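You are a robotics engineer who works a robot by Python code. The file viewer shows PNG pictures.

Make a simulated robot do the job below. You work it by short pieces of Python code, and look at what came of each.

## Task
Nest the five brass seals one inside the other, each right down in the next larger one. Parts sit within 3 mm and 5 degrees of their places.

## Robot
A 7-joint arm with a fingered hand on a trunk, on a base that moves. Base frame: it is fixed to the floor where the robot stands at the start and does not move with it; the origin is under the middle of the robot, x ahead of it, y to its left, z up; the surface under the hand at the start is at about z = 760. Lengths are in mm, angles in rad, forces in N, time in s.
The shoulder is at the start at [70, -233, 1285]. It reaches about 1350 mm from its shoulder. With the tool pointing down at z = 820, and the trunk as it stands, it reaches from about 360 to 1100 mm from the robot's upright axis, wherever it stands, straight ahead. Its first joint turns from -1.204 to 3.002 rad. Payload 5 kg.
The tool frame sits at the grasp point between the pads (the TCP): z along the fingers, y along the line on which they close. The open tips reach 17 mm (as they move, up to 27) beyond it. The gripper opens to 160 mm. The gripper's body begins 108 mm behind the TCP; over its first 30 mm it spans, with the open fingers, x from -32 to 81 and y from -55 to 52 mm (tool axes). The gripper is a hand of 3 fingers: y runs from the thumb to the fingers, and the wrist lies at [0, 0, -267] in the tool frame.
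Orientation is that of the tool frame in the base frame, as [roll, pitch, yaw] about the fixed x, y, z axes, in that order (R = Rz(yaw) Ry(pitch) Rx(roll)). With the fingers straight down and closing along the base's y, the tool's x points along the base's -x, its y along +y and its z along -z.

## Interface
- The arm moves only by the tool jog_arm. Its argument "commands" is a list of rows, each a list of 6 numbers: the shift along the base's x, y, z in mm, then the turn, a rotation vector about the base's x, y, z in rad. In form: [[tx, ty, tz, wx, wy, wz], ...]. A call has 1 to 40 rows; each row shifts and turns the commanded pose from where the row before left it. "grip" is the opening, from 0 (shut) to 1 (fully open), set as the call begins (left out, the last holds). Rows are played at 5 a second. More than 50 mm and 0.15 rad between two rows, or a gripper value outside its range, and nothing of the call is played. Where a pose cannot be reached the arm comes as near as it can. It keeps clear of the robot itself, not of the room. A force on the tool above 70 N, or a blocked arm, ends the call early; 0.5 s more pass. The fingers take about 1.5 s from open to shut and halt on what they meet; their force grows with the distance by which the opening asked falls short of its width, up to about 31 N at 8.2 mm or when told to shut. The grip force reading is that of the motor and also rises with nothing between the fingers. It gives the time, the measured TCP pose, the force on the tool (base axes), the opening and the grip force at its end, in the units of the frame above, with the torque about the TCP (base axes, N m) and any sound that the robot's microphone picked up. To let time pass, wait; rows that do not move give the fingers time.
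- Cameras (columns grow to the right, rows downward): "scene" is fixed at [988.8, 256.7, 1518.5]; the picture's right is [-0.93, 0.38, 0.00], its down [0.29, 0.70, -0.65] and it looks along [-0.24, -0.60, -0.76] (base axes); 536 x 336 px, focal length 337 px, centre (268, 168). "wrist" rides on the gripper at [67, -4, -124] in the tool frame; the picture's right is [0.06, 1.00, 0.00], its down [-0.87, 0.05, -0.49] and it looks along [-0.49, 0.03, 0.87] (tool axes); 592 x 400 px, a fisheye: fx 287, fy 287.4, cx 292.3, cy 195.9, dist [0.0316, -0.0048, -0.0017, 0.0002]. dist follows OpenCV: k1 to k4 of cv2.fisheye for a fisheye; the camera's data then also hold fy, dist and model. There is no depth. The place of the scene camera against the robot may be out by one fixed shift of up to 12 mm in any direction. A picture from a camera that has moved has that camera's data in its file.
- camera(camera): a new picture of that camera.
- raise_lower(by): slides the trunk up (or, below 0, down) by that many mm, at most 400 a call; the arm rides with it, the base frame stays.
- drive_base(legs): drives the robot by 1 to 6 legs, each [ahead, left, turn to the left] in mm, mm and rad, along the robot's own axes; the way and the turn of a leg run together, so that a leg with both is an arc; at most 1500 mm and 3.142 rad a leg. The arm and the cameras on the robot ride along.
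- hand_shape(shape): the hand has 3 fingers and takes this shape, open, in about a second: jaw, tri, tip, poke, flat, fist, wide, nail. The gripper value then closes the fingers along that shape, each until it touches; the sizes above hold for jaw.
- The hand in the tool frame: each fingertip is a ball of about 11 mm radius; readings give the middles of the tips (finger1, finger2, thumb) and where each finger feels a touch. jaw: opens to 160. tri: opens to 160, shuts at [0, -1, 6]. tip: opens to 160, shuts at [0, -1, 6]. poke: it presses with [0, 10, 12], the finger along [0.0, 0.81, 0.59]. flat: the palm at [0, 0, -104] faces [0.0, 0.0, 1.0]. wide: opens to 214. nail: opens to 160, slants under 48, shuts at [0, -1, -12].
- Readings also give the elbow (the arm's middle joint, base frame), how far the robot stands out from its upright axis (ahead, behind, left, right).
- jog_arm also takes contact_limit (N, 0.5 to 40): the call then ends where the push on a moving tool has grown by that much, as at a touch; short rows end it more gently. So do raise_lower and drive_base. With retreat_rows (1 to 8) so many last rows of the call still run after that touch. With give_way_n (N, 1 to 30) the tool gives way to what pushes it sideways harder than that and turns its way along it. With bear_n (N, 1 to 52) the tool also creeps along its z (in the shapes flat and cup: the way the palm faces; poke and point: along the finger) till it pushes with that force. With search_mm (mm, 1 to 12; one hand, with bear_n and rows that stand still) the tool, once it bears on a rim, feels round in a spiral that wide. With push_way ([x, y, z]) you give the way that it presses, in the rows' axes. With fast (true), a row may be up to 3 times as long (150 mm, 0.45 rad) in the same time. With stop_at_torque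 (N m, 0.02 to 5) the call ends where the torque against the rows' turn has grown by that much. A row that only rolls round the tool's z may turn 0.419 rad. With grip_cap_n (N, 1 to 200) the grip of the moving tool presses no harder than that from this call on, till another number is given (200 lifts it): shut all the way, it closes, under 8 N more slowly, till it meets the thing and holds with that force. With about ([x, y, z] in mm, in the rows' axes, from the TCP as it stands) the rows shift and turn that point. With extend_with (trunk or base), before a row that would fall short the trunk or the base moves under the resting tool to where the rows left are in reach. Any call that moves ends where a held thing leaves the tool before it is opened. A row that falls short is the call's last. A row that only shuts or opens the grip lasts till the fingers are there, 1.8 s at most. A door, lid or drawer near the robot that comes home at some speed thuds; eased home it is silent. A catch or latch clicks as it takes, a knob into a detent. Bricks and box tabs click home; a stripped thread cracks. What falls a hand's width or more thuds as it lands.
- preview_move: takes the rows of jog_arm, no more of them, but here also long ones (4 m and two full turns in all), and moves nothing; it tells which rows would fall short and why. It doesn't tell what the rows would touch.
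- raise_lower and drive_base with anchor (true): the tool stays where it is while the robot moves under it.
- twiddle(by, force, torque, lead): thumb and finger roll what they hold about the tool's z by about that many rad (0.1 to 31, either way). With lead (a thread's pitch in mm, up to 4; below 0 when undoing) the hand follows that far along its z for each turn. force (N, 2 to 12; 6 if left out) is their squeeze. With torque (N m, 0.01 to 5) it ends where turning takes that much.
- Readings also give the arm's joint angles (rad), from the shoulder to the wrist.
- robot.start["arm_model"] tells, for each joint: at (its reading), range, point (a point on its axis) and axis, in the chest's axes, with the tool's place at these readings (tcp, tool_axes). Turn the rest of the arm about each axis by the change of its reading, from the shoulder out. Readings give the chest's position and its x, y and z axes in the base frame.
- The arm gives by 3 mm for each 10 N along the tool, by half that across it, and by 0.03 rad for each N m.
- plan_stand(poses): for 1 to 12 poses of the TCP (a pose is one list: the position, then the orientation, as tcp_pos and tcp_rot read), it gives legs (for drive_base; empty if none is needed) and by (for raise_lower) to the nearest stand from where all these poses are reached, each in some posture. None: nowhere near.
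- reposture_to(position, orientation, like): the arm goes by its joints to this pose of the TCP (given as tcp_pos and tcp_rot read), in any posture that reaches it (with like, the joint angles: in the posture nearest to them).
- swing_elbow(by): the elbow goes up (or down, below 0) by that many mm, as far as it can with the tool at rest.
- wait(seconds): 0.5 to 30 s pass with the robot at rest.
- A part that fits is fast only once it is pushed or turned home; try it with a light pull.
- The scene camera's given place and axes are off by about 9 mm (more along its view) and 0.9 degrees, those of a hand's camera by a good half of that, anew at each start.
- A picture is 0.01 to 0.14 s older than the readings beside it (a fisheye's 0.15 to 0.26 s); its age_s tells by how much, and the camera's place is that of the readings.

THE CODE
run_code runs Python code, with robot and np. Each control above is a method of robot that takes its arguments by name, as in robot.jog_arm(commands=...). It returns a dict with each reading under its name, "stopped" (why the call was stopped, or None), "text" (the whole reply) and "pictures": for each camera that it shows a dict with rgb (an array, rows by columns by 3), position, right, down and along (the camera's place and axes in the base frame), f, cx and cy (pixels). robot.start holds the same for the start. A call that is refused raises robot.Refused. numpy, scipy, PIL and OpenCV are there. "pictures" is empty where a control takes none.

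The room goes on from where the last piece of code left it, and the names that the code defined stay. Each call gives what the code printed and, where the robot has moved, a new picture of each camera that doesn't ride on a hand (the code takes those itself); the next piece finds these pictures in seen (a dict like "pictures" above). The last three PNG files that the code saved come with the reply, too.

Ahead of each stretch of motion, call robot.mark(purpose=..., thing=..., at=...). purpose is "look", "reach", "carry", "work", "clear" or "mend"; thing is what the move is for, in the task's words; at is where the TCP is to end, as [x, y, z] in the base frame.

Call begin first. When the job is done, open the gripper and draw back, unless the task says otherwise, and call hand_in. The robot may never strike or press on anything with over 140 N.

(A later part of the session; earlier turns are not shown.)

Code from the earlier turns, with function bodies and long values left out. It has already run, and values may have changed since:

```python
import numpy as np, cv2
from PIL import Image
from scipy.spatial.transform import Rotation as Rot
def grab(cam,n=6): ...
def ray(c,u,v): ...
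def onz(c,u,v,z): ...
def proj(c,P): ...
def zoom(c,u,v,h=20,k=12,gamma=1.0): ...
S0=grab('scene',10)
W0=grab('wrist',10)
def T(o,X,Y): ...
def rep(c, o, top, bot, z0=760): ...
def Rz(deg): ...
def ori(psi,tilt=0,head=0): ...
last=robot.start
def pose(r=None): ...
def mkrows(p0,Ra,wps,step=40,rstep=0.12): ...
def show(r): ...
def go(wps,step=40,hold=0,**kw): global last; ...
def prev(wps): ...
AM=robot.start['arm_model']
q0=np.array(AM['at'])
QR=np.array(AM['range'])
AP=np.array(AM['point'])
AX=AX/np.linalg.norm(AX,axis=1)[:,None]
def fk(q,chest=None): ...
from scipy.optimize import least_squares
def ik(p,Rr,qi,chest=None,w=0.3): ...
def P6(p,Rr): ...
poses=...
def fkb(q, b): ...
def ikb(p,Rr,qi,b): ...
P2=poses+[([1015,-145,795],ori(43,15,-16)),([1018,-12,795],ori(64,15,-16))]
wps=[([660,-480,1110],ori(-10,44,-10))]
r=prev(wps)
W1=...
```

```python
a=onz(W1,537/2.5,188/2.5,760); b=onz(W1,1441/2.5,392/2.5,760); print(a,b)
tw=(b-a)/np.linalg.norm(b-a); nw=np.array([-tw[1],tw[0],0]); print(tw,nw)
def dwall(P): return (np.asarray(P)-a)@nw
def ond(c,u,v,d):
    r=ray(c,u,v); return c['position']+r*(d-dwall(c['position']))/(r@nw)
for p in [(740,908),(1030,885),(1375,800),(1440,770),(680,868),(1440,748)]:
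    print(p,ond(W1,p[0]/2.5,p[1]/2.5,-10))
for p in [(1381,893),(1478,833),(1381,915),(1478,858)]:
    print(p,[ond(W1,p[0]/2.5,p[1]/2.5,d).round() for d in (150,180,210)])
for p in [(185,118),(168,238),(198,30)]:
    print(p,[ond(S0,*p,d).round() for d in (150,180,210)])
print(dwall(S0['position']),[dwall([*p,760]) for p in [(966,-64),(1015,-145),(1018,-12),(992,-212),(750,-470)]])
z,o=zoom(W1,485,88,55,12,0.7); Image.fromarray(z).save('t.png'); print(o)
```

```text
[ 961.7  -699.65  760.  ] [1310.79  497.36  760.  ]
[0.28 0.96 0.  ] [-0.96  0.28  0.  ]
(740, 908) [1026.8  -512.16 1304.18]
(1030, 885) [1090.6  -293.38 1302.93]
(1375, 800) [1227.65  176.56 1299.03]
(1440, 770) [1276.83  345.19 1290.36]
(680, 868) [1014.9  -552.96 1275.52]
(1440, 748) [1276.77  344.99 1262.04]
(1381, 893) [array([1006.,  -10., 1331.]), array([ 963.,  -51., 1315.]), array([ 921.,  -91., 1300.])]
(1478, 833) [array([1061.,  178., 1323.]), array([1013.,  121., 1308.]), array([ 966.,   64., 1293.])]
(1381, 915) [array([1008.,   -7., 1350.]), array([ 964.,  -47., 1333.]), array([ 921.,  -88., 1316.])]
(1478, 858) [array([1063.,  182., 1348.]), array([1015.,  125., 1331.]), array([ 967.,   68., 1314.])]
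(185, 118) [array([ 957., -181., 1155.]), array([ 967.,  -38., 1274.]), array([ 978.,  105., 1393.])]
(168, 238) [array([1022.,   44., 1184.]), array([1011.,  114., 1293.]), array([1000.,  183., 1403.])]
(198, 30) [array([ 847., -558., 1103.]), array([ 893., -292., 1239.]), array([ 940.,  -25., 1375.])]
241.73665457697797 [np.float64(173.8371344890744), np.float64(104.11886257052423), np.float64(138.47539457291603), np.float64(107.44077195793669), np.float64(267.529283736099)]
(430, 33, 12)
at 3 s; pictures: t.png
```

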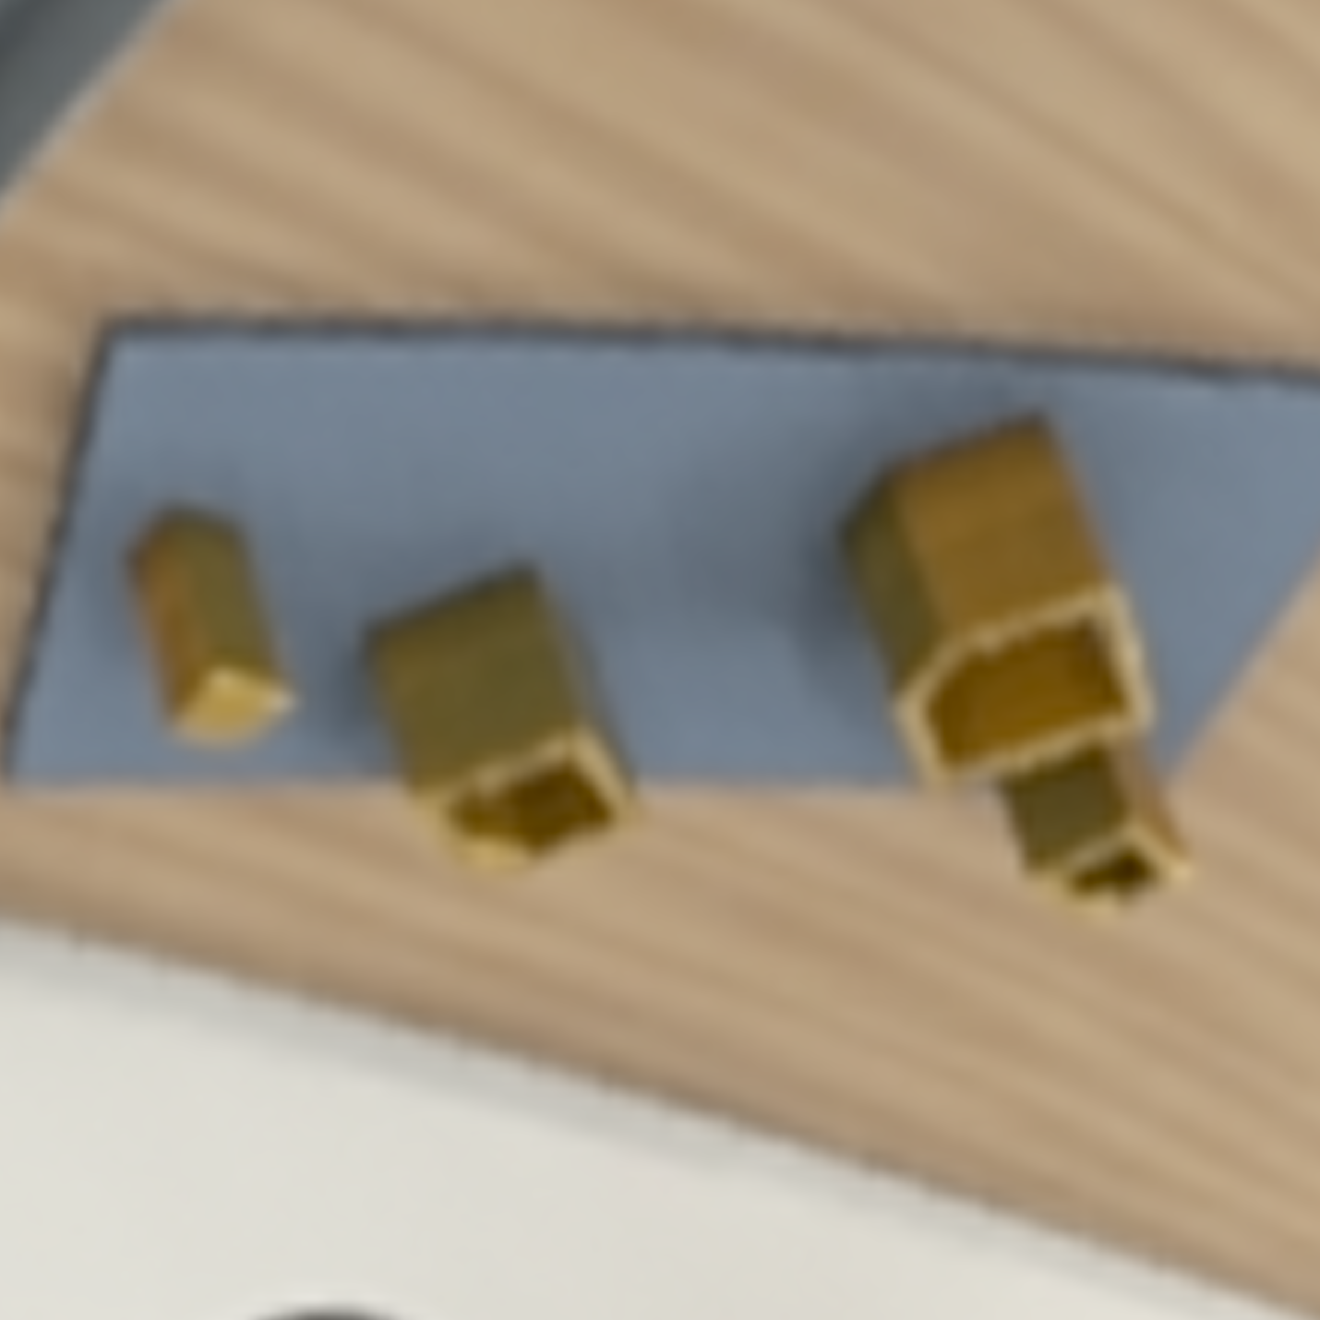

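```python
WA=a.copy()
def dwall(P): return (np.asarray(P)-WA)@nw
def shelf_clear(pts):
    out=[]
    for i,j in [(3,4),(4,5)]:
        s=np.linspace(pts[i],pts[j],40)
        d=dwall(s)-190; z=1298-s[:,2]
        out.append(np.hypot(np.maximum(d,0),np.maximum(z,0)).min())
    return min(out)
P3=[([966,-64,840],ori(41)),([1012,-148,795],ori(43)),([1005,-148,840],ori(43)),([1015,-12,840],ori(64)),([988,-215,840],ori(80)),([755,-465,810],ori(80)),([755,-465,850],ori(-10))]
qn=np.array(last['joint angles'])
for b in [(120,60,0.6,-200),(120,60,0.6,-300),(120,60,0.6,-380),(50,30,0.65,-300),(50,30,0.75,-350),(100,200,0.45,-300)]:
    print(b,'hand',fkb(qn,b)[0].round(),dwall(fkb(qn,b)[0]).round())
    for p,Rr in P3:
        q,e,m=ikb(np.array(p),Rr,q0,b); pts=fkb(q,b)[2]; print('  ',q,round(e,1),round(m,2),pts[3].round(),pts[4].round(),round(shelf_clear(pts)))
```

```text
(120, 60, 0.6, -200) hand [925.  42. 918.] 243.0
   [-0.44  2.18  0.19  1.92 -1.07  0.4   0.53] 0.0 0.39 [ 706. -370. 1365.] [ 931.  -52. 1194.] 79
   [-0.43  2.14  0.03  1.8  -1.01  0.39  0.33] 0.0 0.43 [ 705. -391. 1344.] [ 980. -131. 1149.] 70
   [-0.35  2.16  0.02  1.82 -1.06  0.44  0.32] 0.0 0.41 [ 686. -396. 1365.] [ 970. -129. 1192.] 55
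   [-0.62  2.22  0.37  1.78 -1.1   0.43  0.12] 0.0 0.34 [ 746. -319. 1351.] [ 978.    1. 1192.] 61
   [-0.2   2.17 -0.2   1.84 -1.    0.45 -0.39] 0.0 0.4 [ 649. -423. 1381.] [ 953. -193. 1192.] 56
   [ 0.76  2.27 -1.15  2.11 -1.1   0.29 -0.78] 0.0 0.29 [ 378. -586. 1341.] [ 739. -443. 1167.] 162
   [ 0.72  2.32 -1.08  2.1  -1.12  0.36  0.79] 0.0 0.25 [ 366. -575. 1365.] [ 736. -438. 1205.] 136
(120, 60, 0.6, -300) hand [925.  42. 818.] 243.0
   [-0.31  2.27  0.16  1.89 -1.13  0.55  0.5 ] 0.0 0.3 [ 666. -361. 1322.] [ 920.  -47. 1187.] 105
   [-0.3   2.21  0.01  1.78 -1.09  0.52  0.3 ] 0.0 0.36 [ 671. -386. 1294.] [ 972. -125. 1144.] 104
   [-0.24  2.25 -0.    1.78 -1.12  0.58  0.28] 0.0 0.31 [ 652. -382. 1320.] [ 961. -122. 1186.] 82
   [-0.48  2.31  0.31  1.75 -1.15  0.57  0.08] 0.0 0.26 [ 709. -308. 1311.] [ 967.    7. 1186.] 90
   [-0.1   2.24 -0.17  1.81 -1.11  0.58 -0.45] 0.0 0.33 [ 616. -416. 1323.] [ 946. -185. 1186.] 84
   [ 0.68  2.38 -0.99  2.09 -1.15  0.46 -0.8 ] 0.0 0.18 [ 349. -556. 1299.] [ 732. -431. 1161.] 173
   [ 0.65  2.42 -0.93  2.07 -1.18  0.52  0.75] 0.0 0.14 [ 338. -542. 1320.] [ 729. -425. 1198.] 148
(120, 60, 0.6, -380) hand [925.  42. 738.] 243.0
   [-0.23  2.35  0.14  1.83 -1.18  0.68  0.44] 0.0 0.22 [ 634. -346. 1284.] [ 912.  -40. 1180.] 123
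   [-0.23  2.29 -0.    1.74 -1.14  0.63  0.25] 0.0 0.28 [ 644. -370. 1257.] [ 965. -118. 1138.] 130
   [-0.19  2.34 -0.01  1.73 -1.17  0.7   0.23] 0.0 0.23 [ 624. -362. 1282.] [ 955. -114. 1179.] 103
   [-0.4   2.39  0.27  1.69 -1.19  0.7   0.03] 0.0 0.18 [ 678. -291. 1276.] [ 960.   13. 1179.] 111
   [-0.07  2.33 -0.16  1.75 -1.16  0.7  -0.5 ] 0.0 0.24 [ 590. -394. 1284.] [ 941. -177. 1179.] 103
   [ 0.63  2.47 -0.87  2.04 -1.2   0.59 -0.85] 0.0 0.1 [ 329. -527. 1260.] [ 728. -420. 1155.] 182
   [ 0.59  2.51 -0.83  2.01 -1.23  0.66  0.69] 0.0 0.06 [ 321. -510. 1281.] [ 727. -415. 1191.] 157
(50, 30, 0.65, -300) hand [855.  52. 818.] 313.0
   [-0.4   2.28  0.17  1.72 -1.14  0.59  0.43] 0.0 0.28 [ 640. -338. 1313.] [ 918.  -42. 1185.] 113
   [-0.41  2.22  0.06  1.61 -1.1   0.57  0.24] 0.0 0.34 [ 649. -362. 1283.] [ 970. -120. 1141.] 117
   [-0.36  2.26  0.03  1.61 -1.12  0.63  0.23] 0.0 0.3 [ 631. -357. 1310.] [ 959. -117. 1183.] 91
   [-0.57  2.33  0.31  1.56 -1.16  0.63 -0.  ] 0.0 0.23 [ 678. -279. 1300.] [ 965.   12. 1183.] 101
   [-0.22  2.24 -0.13  1.64 -1.11  0.62 -0.49] 0.0 0.32 [ 600. -394. 1315.] [ 945. -181. 1183.] 91
   [ 0.6   2.34 -0.94  2.   -1.14  0.48 -0.77] 0.0 0.23 [ 351. -564. 1301.] [ 730. -430. 1160.] 175
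   [ 0.57  2.38 -0.89  1.98 -1.16  0.54  0.79] 0.0 0.19 [ 340. -551. 1323.] [ 727. -425. 1198.] 150
(50, 30, 0.75, -350) hand [848. 133. 768.] 342.0
   [-0.19  2.3  -0.05  1.73 -1.15  0.66  0.39] 0.0 0.26 [ 620. -324. 1296.] [ 914.  -38. 1181.] 122
   [-0.19  2.24 -0.18  1.62 -1.11  0.63  0.21] 0.0 0.32 [ 632. -346. 1267.] [ 966. -116. 1138.] 129
   [-0.16  2.29 -0.19  1.62 -1.14  0.69  0.19] 0.0 0.27 [ 614. -339. 1292.] [ 956. -112. 1179.] 101
   [-0.37  2.33  0.09  1.58 -1.16  0.7  -0.02] 0.0 0.23 [ 660. -266. 1286.] [ 961.   16. 1179.] 111
   [-0.03  2.29 -0.34  1.64 -1.13  0.69 -0.53] 0.0 0.28 [ 584. -375. 1294.] [ 943. -176. 1180.] 101
   [ 0.67  2.46 -1.02  1.97 -1.18  0.55 -0.83] 0.0 0.1 [ 335. -533. 1276.] [ 729. -423. 1157.] 180
   [ 0.63  2.5  -0.97  1.94 -1.2   0.62  0.71] 0.0 0.06 [ 326. -517. 1297.] [ 727. -418. 1194.] 155
(100, 200, 0.45, -300) hand [893.  62. 818.] 279.0
   [-0.39  2.28  0.18  1.76 -1.13  0.58  0.26] 0.0 0.29 [ 600. -281. 1315.] [ 923.  -35. 1186.] 115
   [-0.44  2.23  0.09  1.61 -1.1   0.57  0.06] 0.0 0.34 [ 617. -295. 1282.] [ 975. -113. 1141.] 124
   [-0.38  2.27  0.06  1.61 -1.13  0.62  0.05] 0.0 0.29 [ 600. -288. 1309.] [ 966. -110. 1183.] 95
   [-0.55  2.33  0.33  1.63 -1.16  0.6  -0.14] 0.0 0.24 [ 648. -233. 1304.] [ 971.   18. 1184.] 103
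   [-0.28  2.25 -0.08  1.61 -1.11  0.63 -0.69] 0.0 0.32 [ 571. -314. 1312.] [ 952. -173. 1183.] 95
   [ 0.46  2.27 -0.89  1.81 -1.11  0.53 -1.04] 0.0 0.29 [ 338. -435. 1302.] [ 738. -421. 1158.] 173
   [ 0.43  2.32 -0.85  1.8  -1.13  0.59  0.51] 0.0 0.25 [ 332. -420. 1324.] [ 738. -416. 1195.] 147
at 3 s; pictures: none, as the robot has not moved
```

```python
b=(45,150,0.5,-265)
print(fkb(qn,b)[0].round())
for p,Rr in P3:
    q,e,m=ikb(np.array(p),Rr,q0,b); pts=fkb(q,b)[2]; print('  ',q,round(e,1),round(m,2),pts[3].round(),pts[4].round(),round(shelf_clear(pts)))
robot.mark(purpose='reach',thing='second-largest brass seal',at=[850,45,850])
last=robot.raise_lower(by=-260); show(last)
last=robot.drive_base(legs=[[80,135,0.5]]); print(last['text'])
W2=grab('wrist',4)
Image.fromarray(W2['rgb'].astype(np.uint8)).resize((1480,1000),Image.BICUBIC).save('w.png')
```

```text
[844.  52. 853.]
   [-0.52  2.27  0.25  1.65 -1.13  0.56  0.27] 0.0 0.3 [ 607. -286. 1322.] [ 924.  -37. 1187.] 112
   [-0.59  2.22  0.18  1.51 -1.09  0.56  0.08] 0.0 0.35 [ 621. -301. 1287.] [ 975. -114. 1142.] 122
   [-0.52  2.26  0.14  1.51 -1.12  0.61  0.07] 0.0 0.31 [ 605. -296. 1315.] [ 966. -111. 1184.] 92
   [-0.68  2.33  0.39  1.51 -1.15  0.59 -0.14] 0.0 0.23 [ 649. -232. 1307.] [ 971.   17. 1185.] 101
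   [-0.41  2.23 -0.    1.52 -1.1   0.61 -0.65] 0.0 0.34 [ 577. -327. 1320.] [ 951. -175. 1184.] 92
   [ 0.42  2.22 -0.87  1.81 -1.09  0.48 -0.94] 0.0 0.35 [ 344. -478. 1318.] [ 736. -426. 1160.] 172
   [ 0.4   2.26 -0.83  1.8  -1.11  0.54  0.61] 0.0 0.3 [ 336. -465. 1340.] [ 734. -421. 1198.] 146
stopped None | t 6.4 | tcp_pos [657.0, -478.9, 851.0] | tcp_rot [-3.141, 0.768, 2.971] | wrist_force [-0.1, -0.6, 0.1] | ft_torque [-0.02, -0.02, 0.0] | gripper_width 160.4 | grasp_force 0.1 | fingertips [[15.8, 90.5, 6.8], [-14.1, 89.9, 6.7], [-0.2, -92.0, 5.5]] | joint angles [-0.188, 1.974, 0.215, 2.414, -0.951, -0.438, 1.107] | elbow [149.8, -744.5, 1243.7] | 
t: 8.2
tcp_pos: [851.0, 41.6, 852.6]
tcp_rot: [3.14, 0.767, -2.816]
wrist_force: [0.1, -0.2, 0.3]
ft_torque: [0.0, -0.03, 0.01]
gripper_width: 160.4
grasp_force: 0.1
shape: jaw
fingertips: [[15.8, 90.5, 6.8], [-14.1, 89.9, 6.7], [-0.2, -92.0, 5.5]]
joint angles: [-0.183, 1.969, 0.211, 2.414, -0.953, -0.438, 1.105]
elbow: [529.6, -436.5, 1241.8]
trunk travel left (down, up): [-417.0, 523.0]
robot x, y, heading: [41.1, 151.3, 0.5]
stands out: [703.0, 280.0, 280.0, 854.0]
chest position: [48.7, 144.9, 1026.2]
chest axes: [[0.8783, 0.4782, -0.0018], [-0.4782, 0.8783, 0.0059], [0.0044, -0.0043, 1.0]]
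at 8 s; pictures: scene, w.png
```

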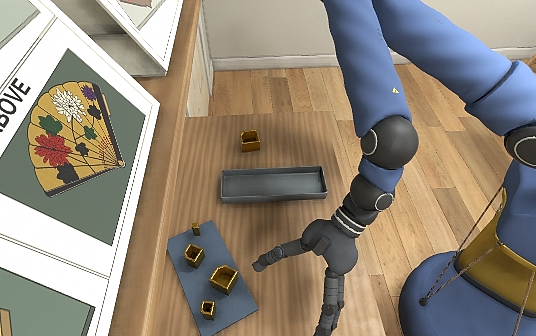

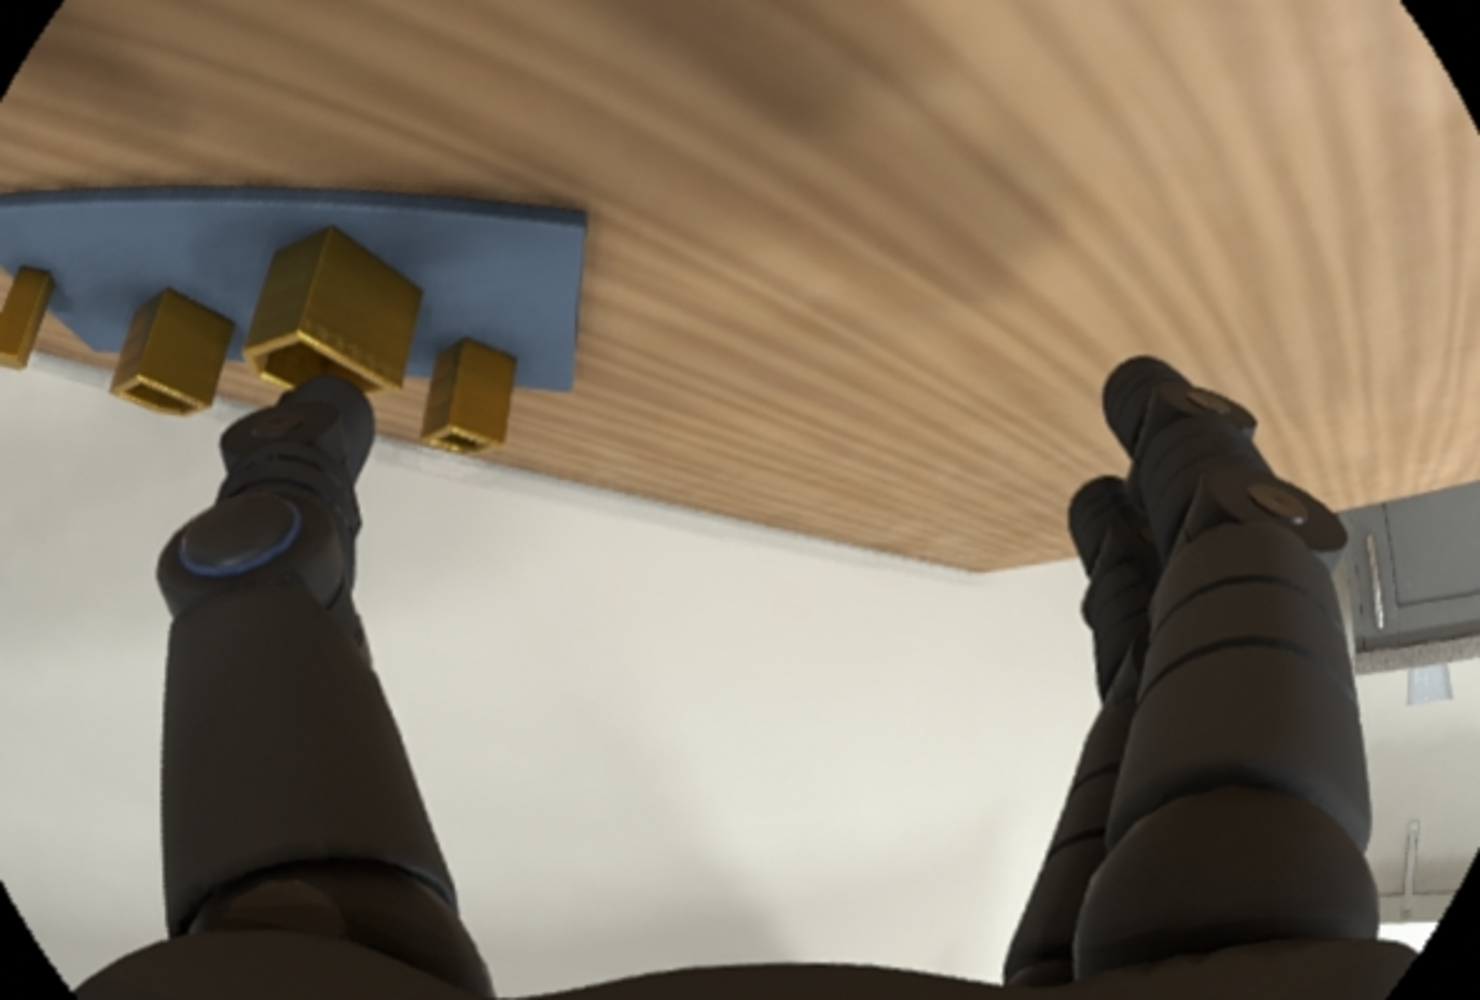

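```python
def zoom2(c,u0,v0,wd,ht,k,gamma=0.7):
    M=np.array([[k,0,-(u0)*k+(k-1)/2],[0,k,-(v0)*k+(k-1)/2]],float)
    a=cv2.warpAffine(c['rgb'].astype(np.float32),M,(wd*k,ht*k),flags=cv2.INTER_CUBIC)
    a=255*(np.clip(a,0,255)/255)**gamma
    return a.astype(np.uint8).copy(),(u0,v0,k)
z,o=zoom2(W2,0,65,120,120,10); Image.fromarray(z).save('t1.png')
z,o=zoom2(W2,90,70,150,120,10); Image.fromarray(z).save('t2.png')
```

```text
at 8 s; pictures: t1.png, t2.png
```

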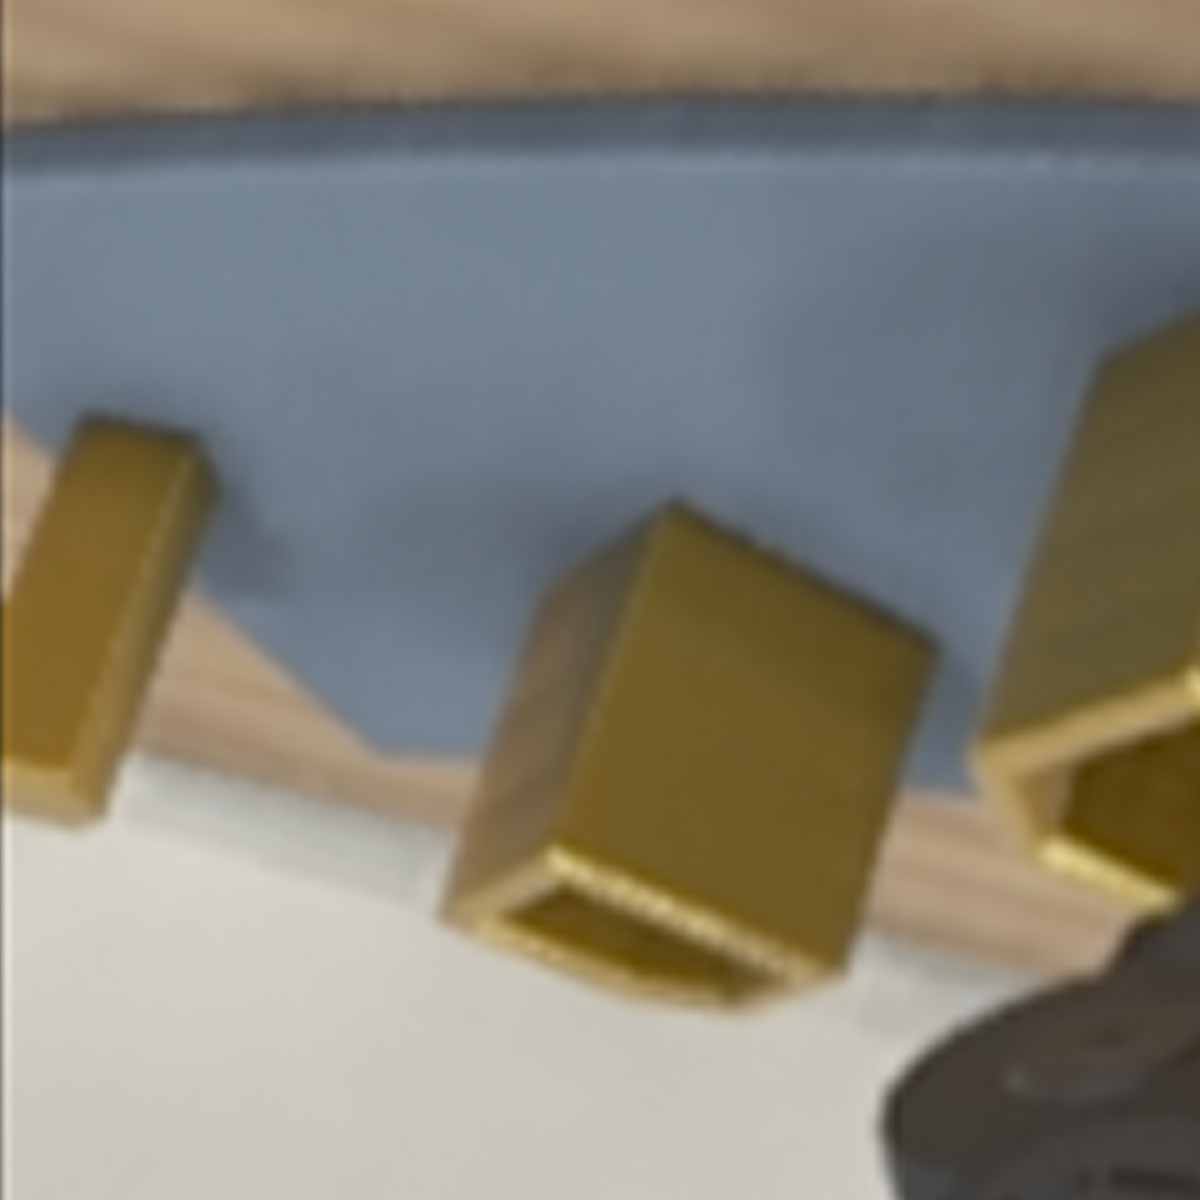

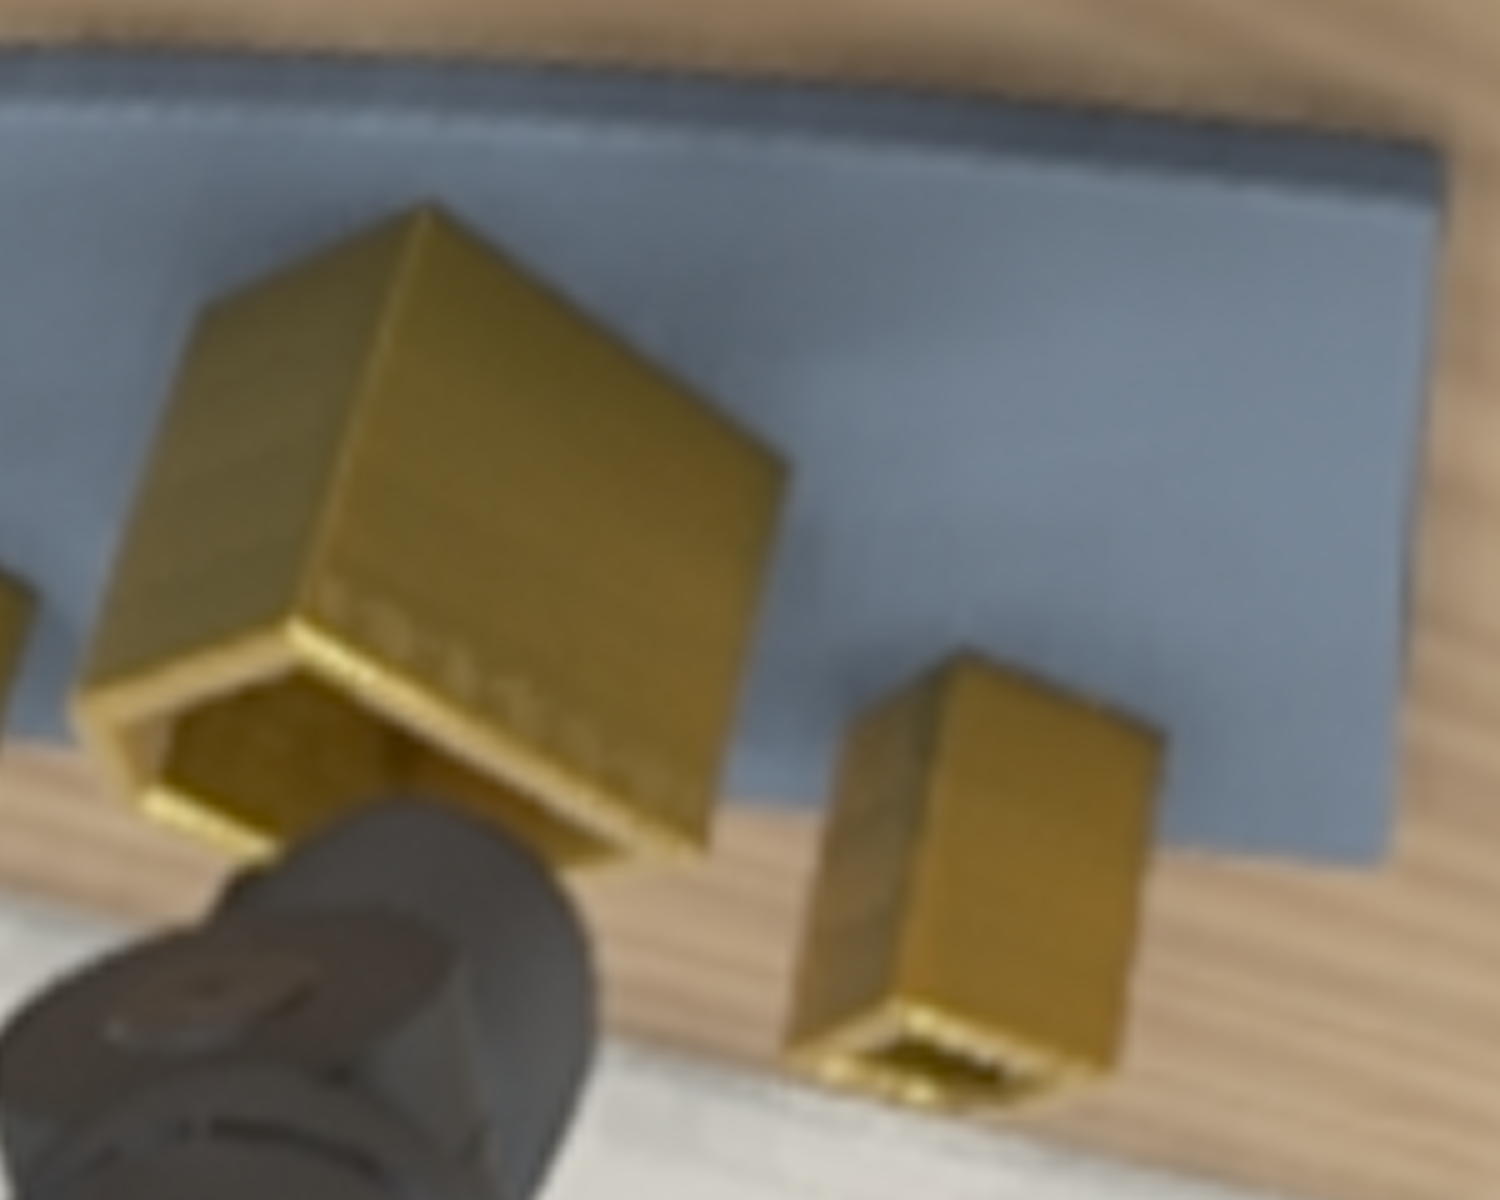

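```python
def verts(x,y,z0,phi,s,c,h):
    L=np.array([[s/2,s/2-c],[s/2-c,s/2],[-s/2,s/2],[-s/2,-s/2],[s/2,-s/2]])
    al=np.radians(phi-45); Rm=np.array([[np.cos(al),-np.sin(al)],[np.sin(al),np.cos(al)]])
    xy=L@Rm.T+[x,y]
    return np.vstack([np.c_[xy,np.full(5,z0+h)],np.c_[xy,np.full(5,z0)]])  # 0-4 top, 5-9 bottom
def corr(c,e):
    M=np.stack([c['right'],c['down'],c['along']],1); U,_,Vt=np.linalg.svd(M); M=U@Vt
    c=dict(c); c['position']=c['position']+M@e[:3]
    M=M@Rot.from_rotvec(np.array(e[3:6])/1000).as_matrix()
    c['right'],c['down'],c['along']=M.T
    return c
PIC={'S0':S0,'W0':W0,'W1':W1,'W2':W2}
OBS=[]
def add(pic,o,seal,d,sg=0.6):
    for i,p in d.items(): OBS.append((pic,seal,i,np.array(T(o,*p)),sg))
add('S0',(230,121,12),1,{2:(145,275),3:(362,250),4:(318,103),0:(175,118),1:(127,165),7:(147,372),8:(360,347)})
add('W0',(266,172,8),1,{4:(120,140),3:(395,185),2:(322,420),1:(140,388),0:(80,300),9:(125,57),8:(382,108)})
add('S0',(204,260,12),2,{2:(60,238),3:(285,355),4:(412,133),0:(260,55),1:(160,97),8:(288,428),9:(418,210)})
add('S0',(174,236,12),3,{2:(252,315),3:(352,160),4:(198,88),0:(125,200),1:(140,260),7:(275,395),8:(375,240)})
add('S0',(188,290,12),4,{2:(292,305),3:(320,135),4:(172,122),0:(152,250),1:(185,293),7:(305,365)})
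add('S0',(176,209,12),5,{2:(277,225),3:(265,160),4:(190,168),7:(292,318)})
o=(430,33,12)
add('W1',o,5,{8:(175,505),7:(235,520),9:(125,555),3:(222,662),2:(295,700),4:(172,725)})
add('W1',o,3,{8:(530,565),9:(365,630),3:(580,728),4:(415,798),2:(645,808)})
add('W1',o,2,{9:(1040,413),5:(890,470),6:(840,535),4:(1115,585),0:(950,638),1:(895,705),2:(935,790),3:(1152,722)})
add('W1',o,4,{3:(1140,822),2:(1195,875),4:(1030,880)})
o=(90,70,10)
add('W2',o,2,{9:(430,203),4:(290,622),8:(793,465),3:(708,855),5:(200,315),0:(70,705),1:(135,810)})
add('W2',o,4,{8:(958,650),3:(897,1003),7:(1168,735),2:(1115,1075),9:(850,715),4:(783,1058)})
o=(0,65,10)
add('W2',o,3,{8:(672,500),3:(550,848),7:(938,645),2:(846,975),9:(545,595),4:(437,918),0:(625,1000),1:(745,1020)})
add('W2',o,5,{8:(85,415),7:(195,435),2:(70,762)})
SE={1:[755,-465,760,-55,55,16,35],2:[966,-64,764,-94,46,14,35],3:[1015,-145,764,-2,36,10,35],4:[1018,-12,764,19,26,7,35],5:[992,-212,764,35,16,4,35]}
SE={k:np.array(v,float) for k,v in SE.items()}
EW=np.zeros(6); ES=np.zeros(6); EP={}
def cam(name):
    c=corr(PIC[name],ES if name[0]=='S' else EW)
    return corr(c,EP[name]) if name in EP else c
def BA(verbose=True):
    global EW,ES
    wn=[n for n in PIC if n[0]=='W' and any(o[0]==n for o in OBS)]
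    ks=list(SE)
    x0=np.r_[EW,ES,np.concatenate([SE[k] for k in ks]),np.concatenate([EP.get(n,np.zeros(6)) for n in wn])]
    def unp(x):
        return x[:6],x[6:12],{k:x[12+7*i:19+7*i] for i,k in enumerate(ks)},{n:x[12+7*len(ks)+6*i:18+7*len(ks)+6*i] for i,n in enumerate(wn)}
    def f(x):
        ew,es,se,ep=unp(x)
        C={n:(corr(PIC[n],es) if n[0]=='S' else corr(corr(PIC[n],ew),ep[n])) for n in PIC if n[0]=='S' or n in wn}
        V={k:verts(*se[k]) for k in ks}
        r=[(proj(C[p],V[s][i])[0]-uv)/sg for p,s,i,uv,sg in OBS]
        r+=[ew/[3,3,3,6,6,6],es/[9,9,12,12,12,12]]+[ep[n]/[.6,.6,.6,1.5,1.5,1.5] for n in wn]
        r+=[[(se[k][2]-se[2][2])/.3 for k in (3,4,5)],[(se[2][2]-se[1][2]-4)/1.0,(se[5][5]-4)/2,(se[1][2]-760)/5]]
        return np.concatenate(r)
    s=least_squares(f,x0,loss='soft_l1',f_scale=1.5)
    EW,ES,se,ep=unp(s.x); SE.update(se); EP.update(ep)
    if verbose:
        print('EW',EW,'ES',ES); 
        for k in ks: print(k,SE[k])
        for n in wn: print(n,EP[n])
        print('rms',np.sqrt(np.mean(s.fun[:2*len(OBS)]**2)))
    return s
s=BA()
```

```text
EW [ 2.71  0.57  0.15 -3.63 -4.54  7.8 ] ES [ -2.12  -2.64   3.89  10.19   7.74 -13.53]
1 [ 751.09 -472.71  760.95  -55.02   55.56   16.65   35.07]
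2 [955.61 -68.65 765.48 -92.92  45.57  14.26  37.99]
3 [1006.19 -148.29  765.49   -1.28   35.17   10.38   37.59]
4 [1006.66  -15.2   765.33   17.09   25.54    6.13   37.59]
5 [ 983.38 -216.4   765.43   32.61   15.15    4.     36.83]
W0 [ 0.12  0.07  0.   -0.19  0.38  0.08]
W1 [-0.14  0.09  0.12 -0.42 -0.9   0.11]
W2 [ 0.12 -0.15 -0.11  0.4   0.21  0.17]
rms 0.646030601114452
at 8 s; pictures: none, as the robot has not moved
```

```python
wps=[([915,-35,868],ori(35,12,15)),([952,-70,852],ori(42))]
r=prev(wps+[([955,-68,810],ori(42))])
if 'every row' in r['text']:
    robot.mark(purpose='reach',thing='second-largest brass seal',at=[952,-70,852])
    go(wps,grip=0.44)
    PIC['W3']=grab('wrist',4); TP={'W3':pose()}
def overlay(c,V,z,o,col=(255,0,0)):
    ed=[(i,(i+1)%5) for i in range(5)]+[(5+i,5+(i+1)%5) for i in range(5)]+[(i,i+5) for i in range(5)]
    for i,j in ed:
        uv=proj(c,np.linspace(V[i],V[j],8))
        P=((uv-[o[0],o[1]])*o[2]+(o[2]-1)/2)
        cv2.polylines(z,[np.round(P*8).astype(np.int32)],False,col,1,cv2.LINE_AA,3)
    return z
def full(name,fn='w.png',ks=None):
    c=cam(name); z,o=zoom2(c,0,0,c['rgb'].shape[1],c['rgb'].shape[0],2,0.8)
    for k in (ks if ks is not None else SE): overlay(c,verts(*SE[k]),z,o)
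    Image.fromarray(z).save(fn)
def crop(name,V,fn,ov=True,m=12,size=1100):
    c=cam(name); uv=proj(c,V); lo=np.floor(uv.min(0)-m).astype(int); hi=np.ceil(uv.max(0)+m).astype(int)
    k=int(min(14,size//max(hi-lo))); z,o=zoom2(c,int(lo[0]),int(lo[1]),int(hi[0]-lo[0]),int(hi[1]-lo[1]),k)
    if ov:
        P=(uv-[o[0],o[1]])*o[2]+(o[2]-1)/2
        for i,p in enumerate(P): cv2.circle(z,(int(p[0]),int(p[1])),3,(255,0,0),-1); cv2.putText(z,str(i%10),(int(p[0])+6,int(p[1])-6),0,0.5,(255,0,0))
    Image.fromarray(z).save(fn); print(fn,o); return o
full('W3'); crop('W3',verts(*SE[2]),'t1.png')
```

```text
every row is in reach
fingertips at the last pose, as now bent (base frame): [[884.0, -10.0, 803.0], [907.0, 10.0, 803.0], [1017.0, -136.0, 805.0]]
t: 10.5
tcp_pos: [953.1, -68.0, 851.3]
tcp_rot: [3.14, 0.002, -2.407]
wrist_force: [0.2, 0.2, -0.1]
ft_torque: [-0.03, 0.0, 0.02]
gripper_width: 69.0
grasp_force: 0.1
shape: jaw
fingertips: [[14.8, 45.0, 5.3], [-14.6, 44.8, 5.9], [0.0, -47.4, 5.0]]
joint angles: [-0.459, 2.285, 0.204, 1.719, -1.1, 0.562, 0.298]
elbow: [592.7, -297.4, 1344.5]
joints allow a turn about the tool's z of: [2.793, -3.491]
trunk travel left (down, up): [-417.0, 523.0]
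robot x, y, heading: [41.1, 151.3, 0.498]
stands out: [752.0, 280.0, 280.0, 755.0]
chest position: [51.1, 146.5, 1025.3]
chest axes: [[0.8784, 0.4779, -0.0039], [-0.4779, 0.8784, 0.0055], [0.006, -0.003, 1.0]]
t1.png (239, 95, 10)
at 10 s; pictures: scene, w.png, t1.png
```

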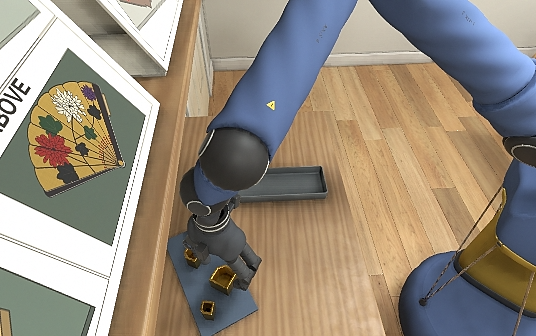

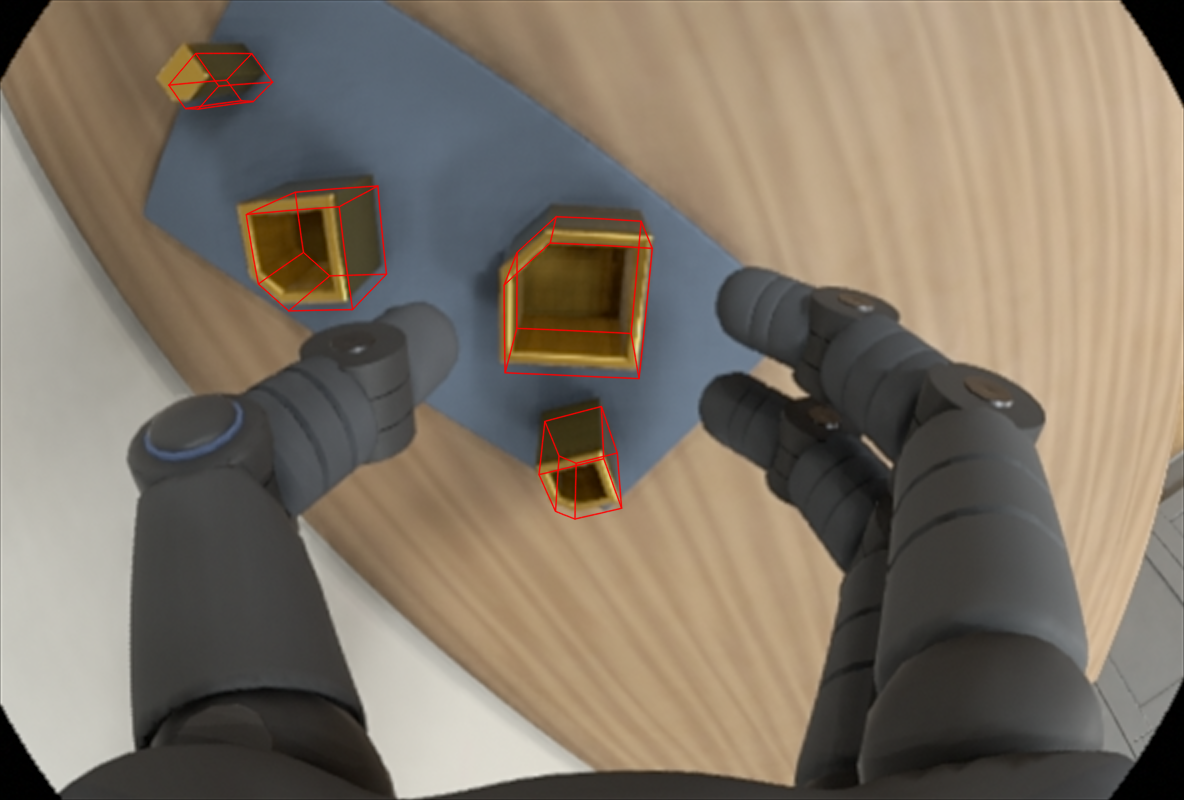

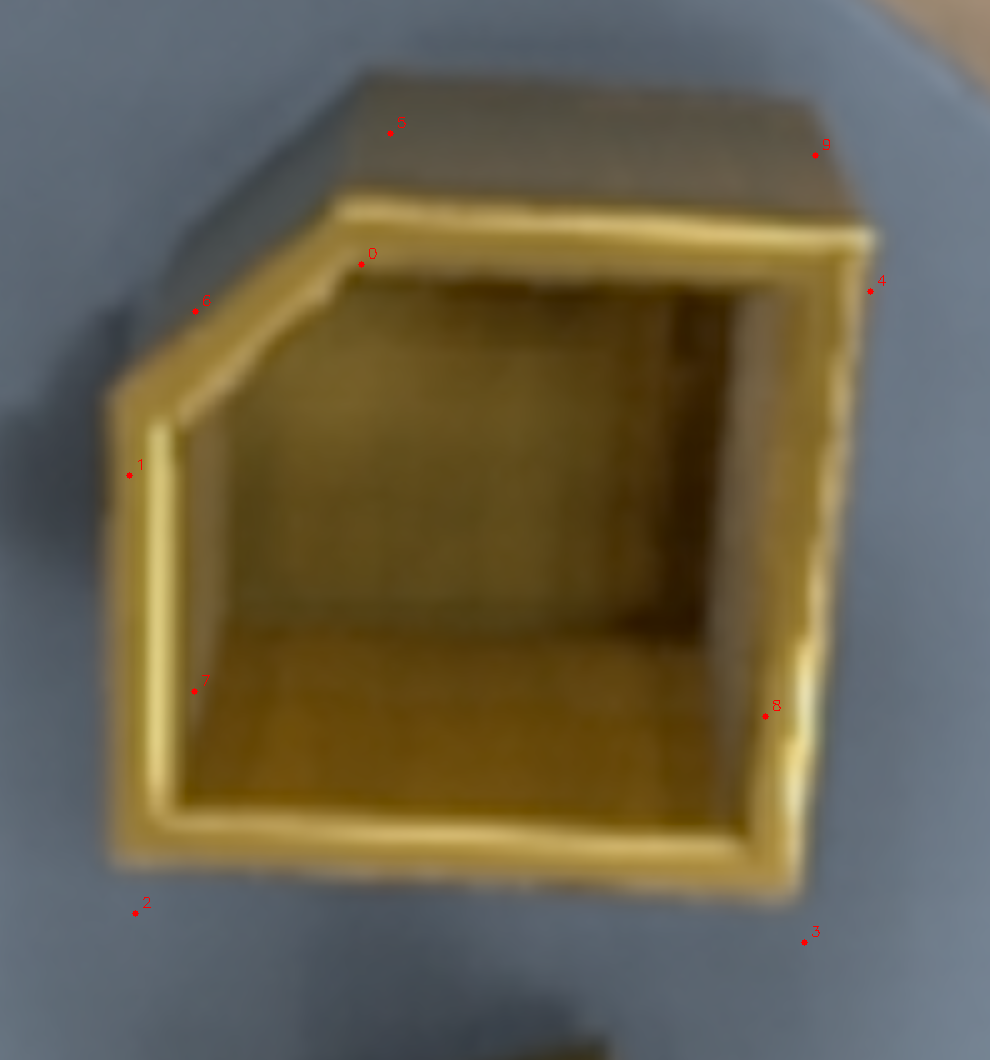

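```python
add('W3',(239,95,10),2,{0:(337,195),1:(103,397),2:(108,868),3:(800,903),4:(880,230),5:(368,68),9:(812,100)},0.4)
s=BA()
for k in (3,4,5): crop('W3',verts(*SE[k]),f't{k}.png',size=900)
```

```text
EW [-0.36  6.27  0.86 -4.89 -4.35  8.  ] ES [ -3.24  -6.02   0.8   11.1    4.31 -12.89]
1 [ 755.1  -475.39  766.4   -55.02   55.2    16.54   35.04]
2 [958.71 -70.75 771.03 -93.5   45.73  13.61  38.11]
3 [1009.52 -150.51  771.04   -1.29   35.2    10.4    37.62]
4 [1009.8   -17.28  770.93   17.08   25.53    6.23   37.68]
5 [ 986.74 -218.75  770.95   32.53   15.18    4.     36.8 ]
W0 [ 0.14  0.01 -0.01 -0.01  0.44  0.08]
W1 [-0.11  0.15  0.12 -0.59 -0.77  0.31]
W2 [-0.01 -0.15 -0.37  0.63 -0.3   0.06]
W3 [-0.03  0.13  0.28 -0.29  0.35 -0.07]
rms 0.6821056009715408
t3.png (105, 74, 9)
t4.png (255, 187, 10)
t5.png (66, 7, 11)
at 10 s; pictures: t3.png, t4.png, t5.png
```

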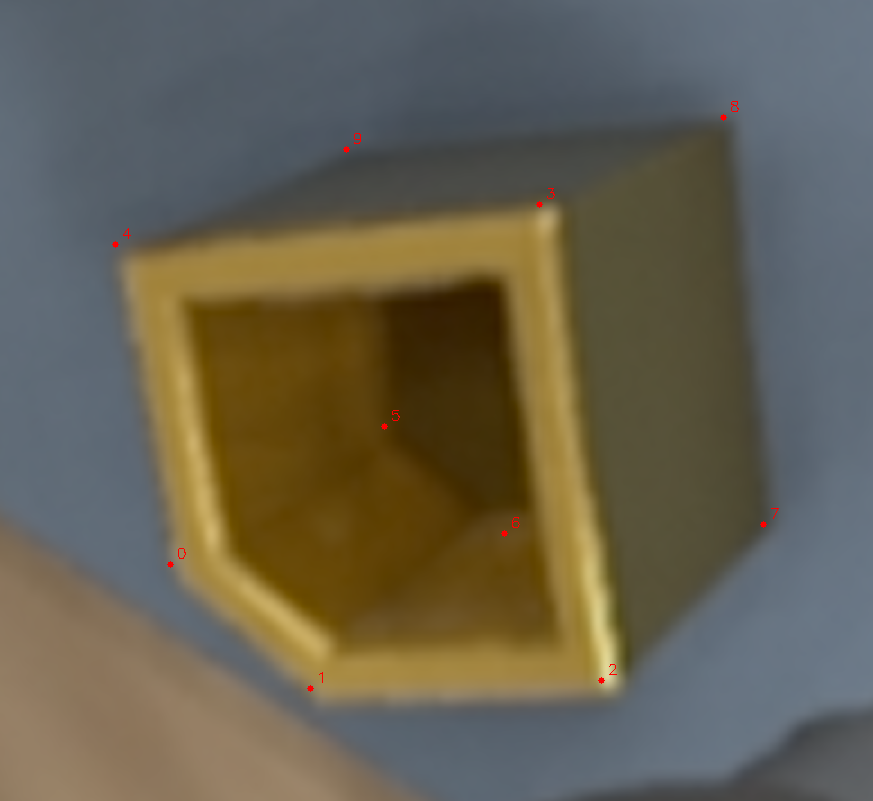

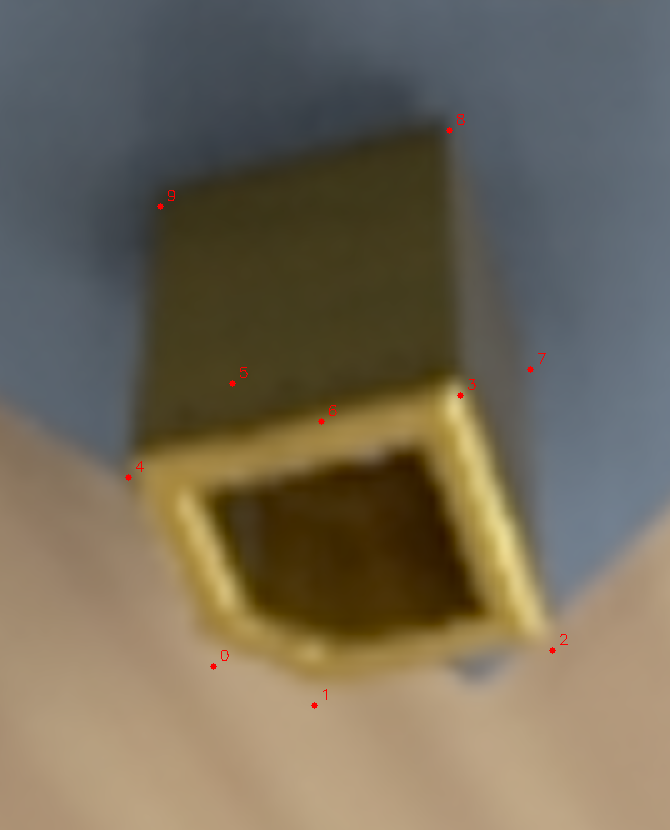

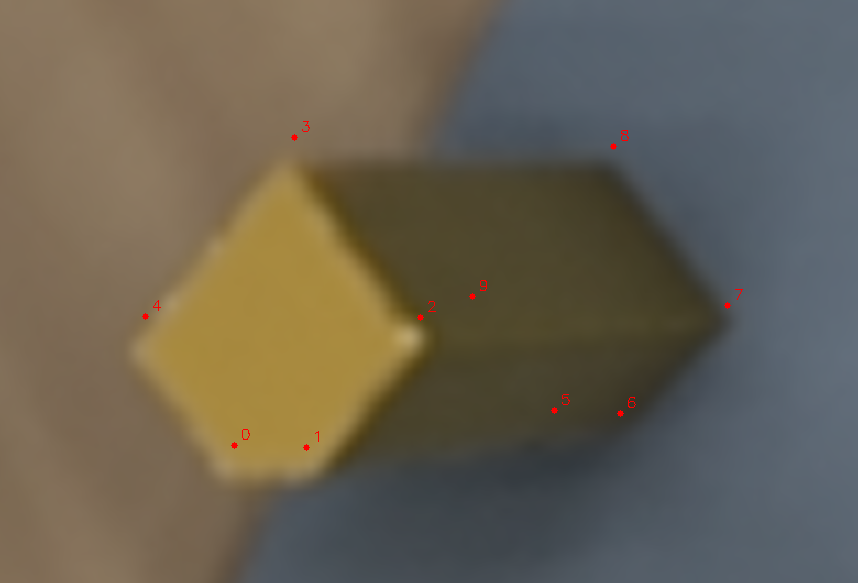

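```python
add('W3',(105,74,9),3,{4:(118,255),3:(558,203),2:(624,696),1:(315,704),0:(175,577),8:(733,118),7:(774,525)},0.4)
add('W3',(255,187,10),4,{4:(132,455),3:(460,378),2:(555,642),1:(310,682),0:(205,640),8:(447,115),9:(160,188)},0.4)
add('W3',(66,7,11),5,{4:(128,350),3:(288,153),2:(432,340),1:(312,484),0:(222,482),8:(612,160),7:(733,320)},0.4)
def tipworld(tp,tips): return tp[0]+tp[1].apply(np.array(tips))
def circ(c,P,r):
    d=P-c['position']; L=np.linalg.norm(d); d=d/L
    e1=np.cross(d,[0,0,1.]); e1/=np.linalg.norm(e1); e2=np.cross(d,e1)
    al=np.arcsin(r/L); t=np.linspace(0,2*np.pi,60)
    return proj(c,c['position']+100*(np.cos(al)*d+np.sin(al)*(np.cos(t)[:,None]*e1+np.sin(t)[:,None]*e2)))
tw3=tipworld(TP['W3'],last['fingertips'])
c=PIC['W3']; z,o=zoom2(c,170,120,260,120,6)
for P in tw3:
    for cc,col in ((c,(255,0,0)),(corr(c,EW),(0,255,0))):
        uv=circ(cc,P,11); Pp=(uv-[o[0],o[1]])*o[2]+(o[2]-1)/2
        cv2.polylines(z,[np.round(Pp*8).astype(np.int32)],False,col,1,cv2.LINE_AA,3)
Image.fromarray(z).save('t1.png')
print(TP['W3'][1].inv().apply(c['position']-TP['W3'][0]))
```

```text
[  67.39   -4.87 -123.74]
at 10 s; pictures: t1.png
```

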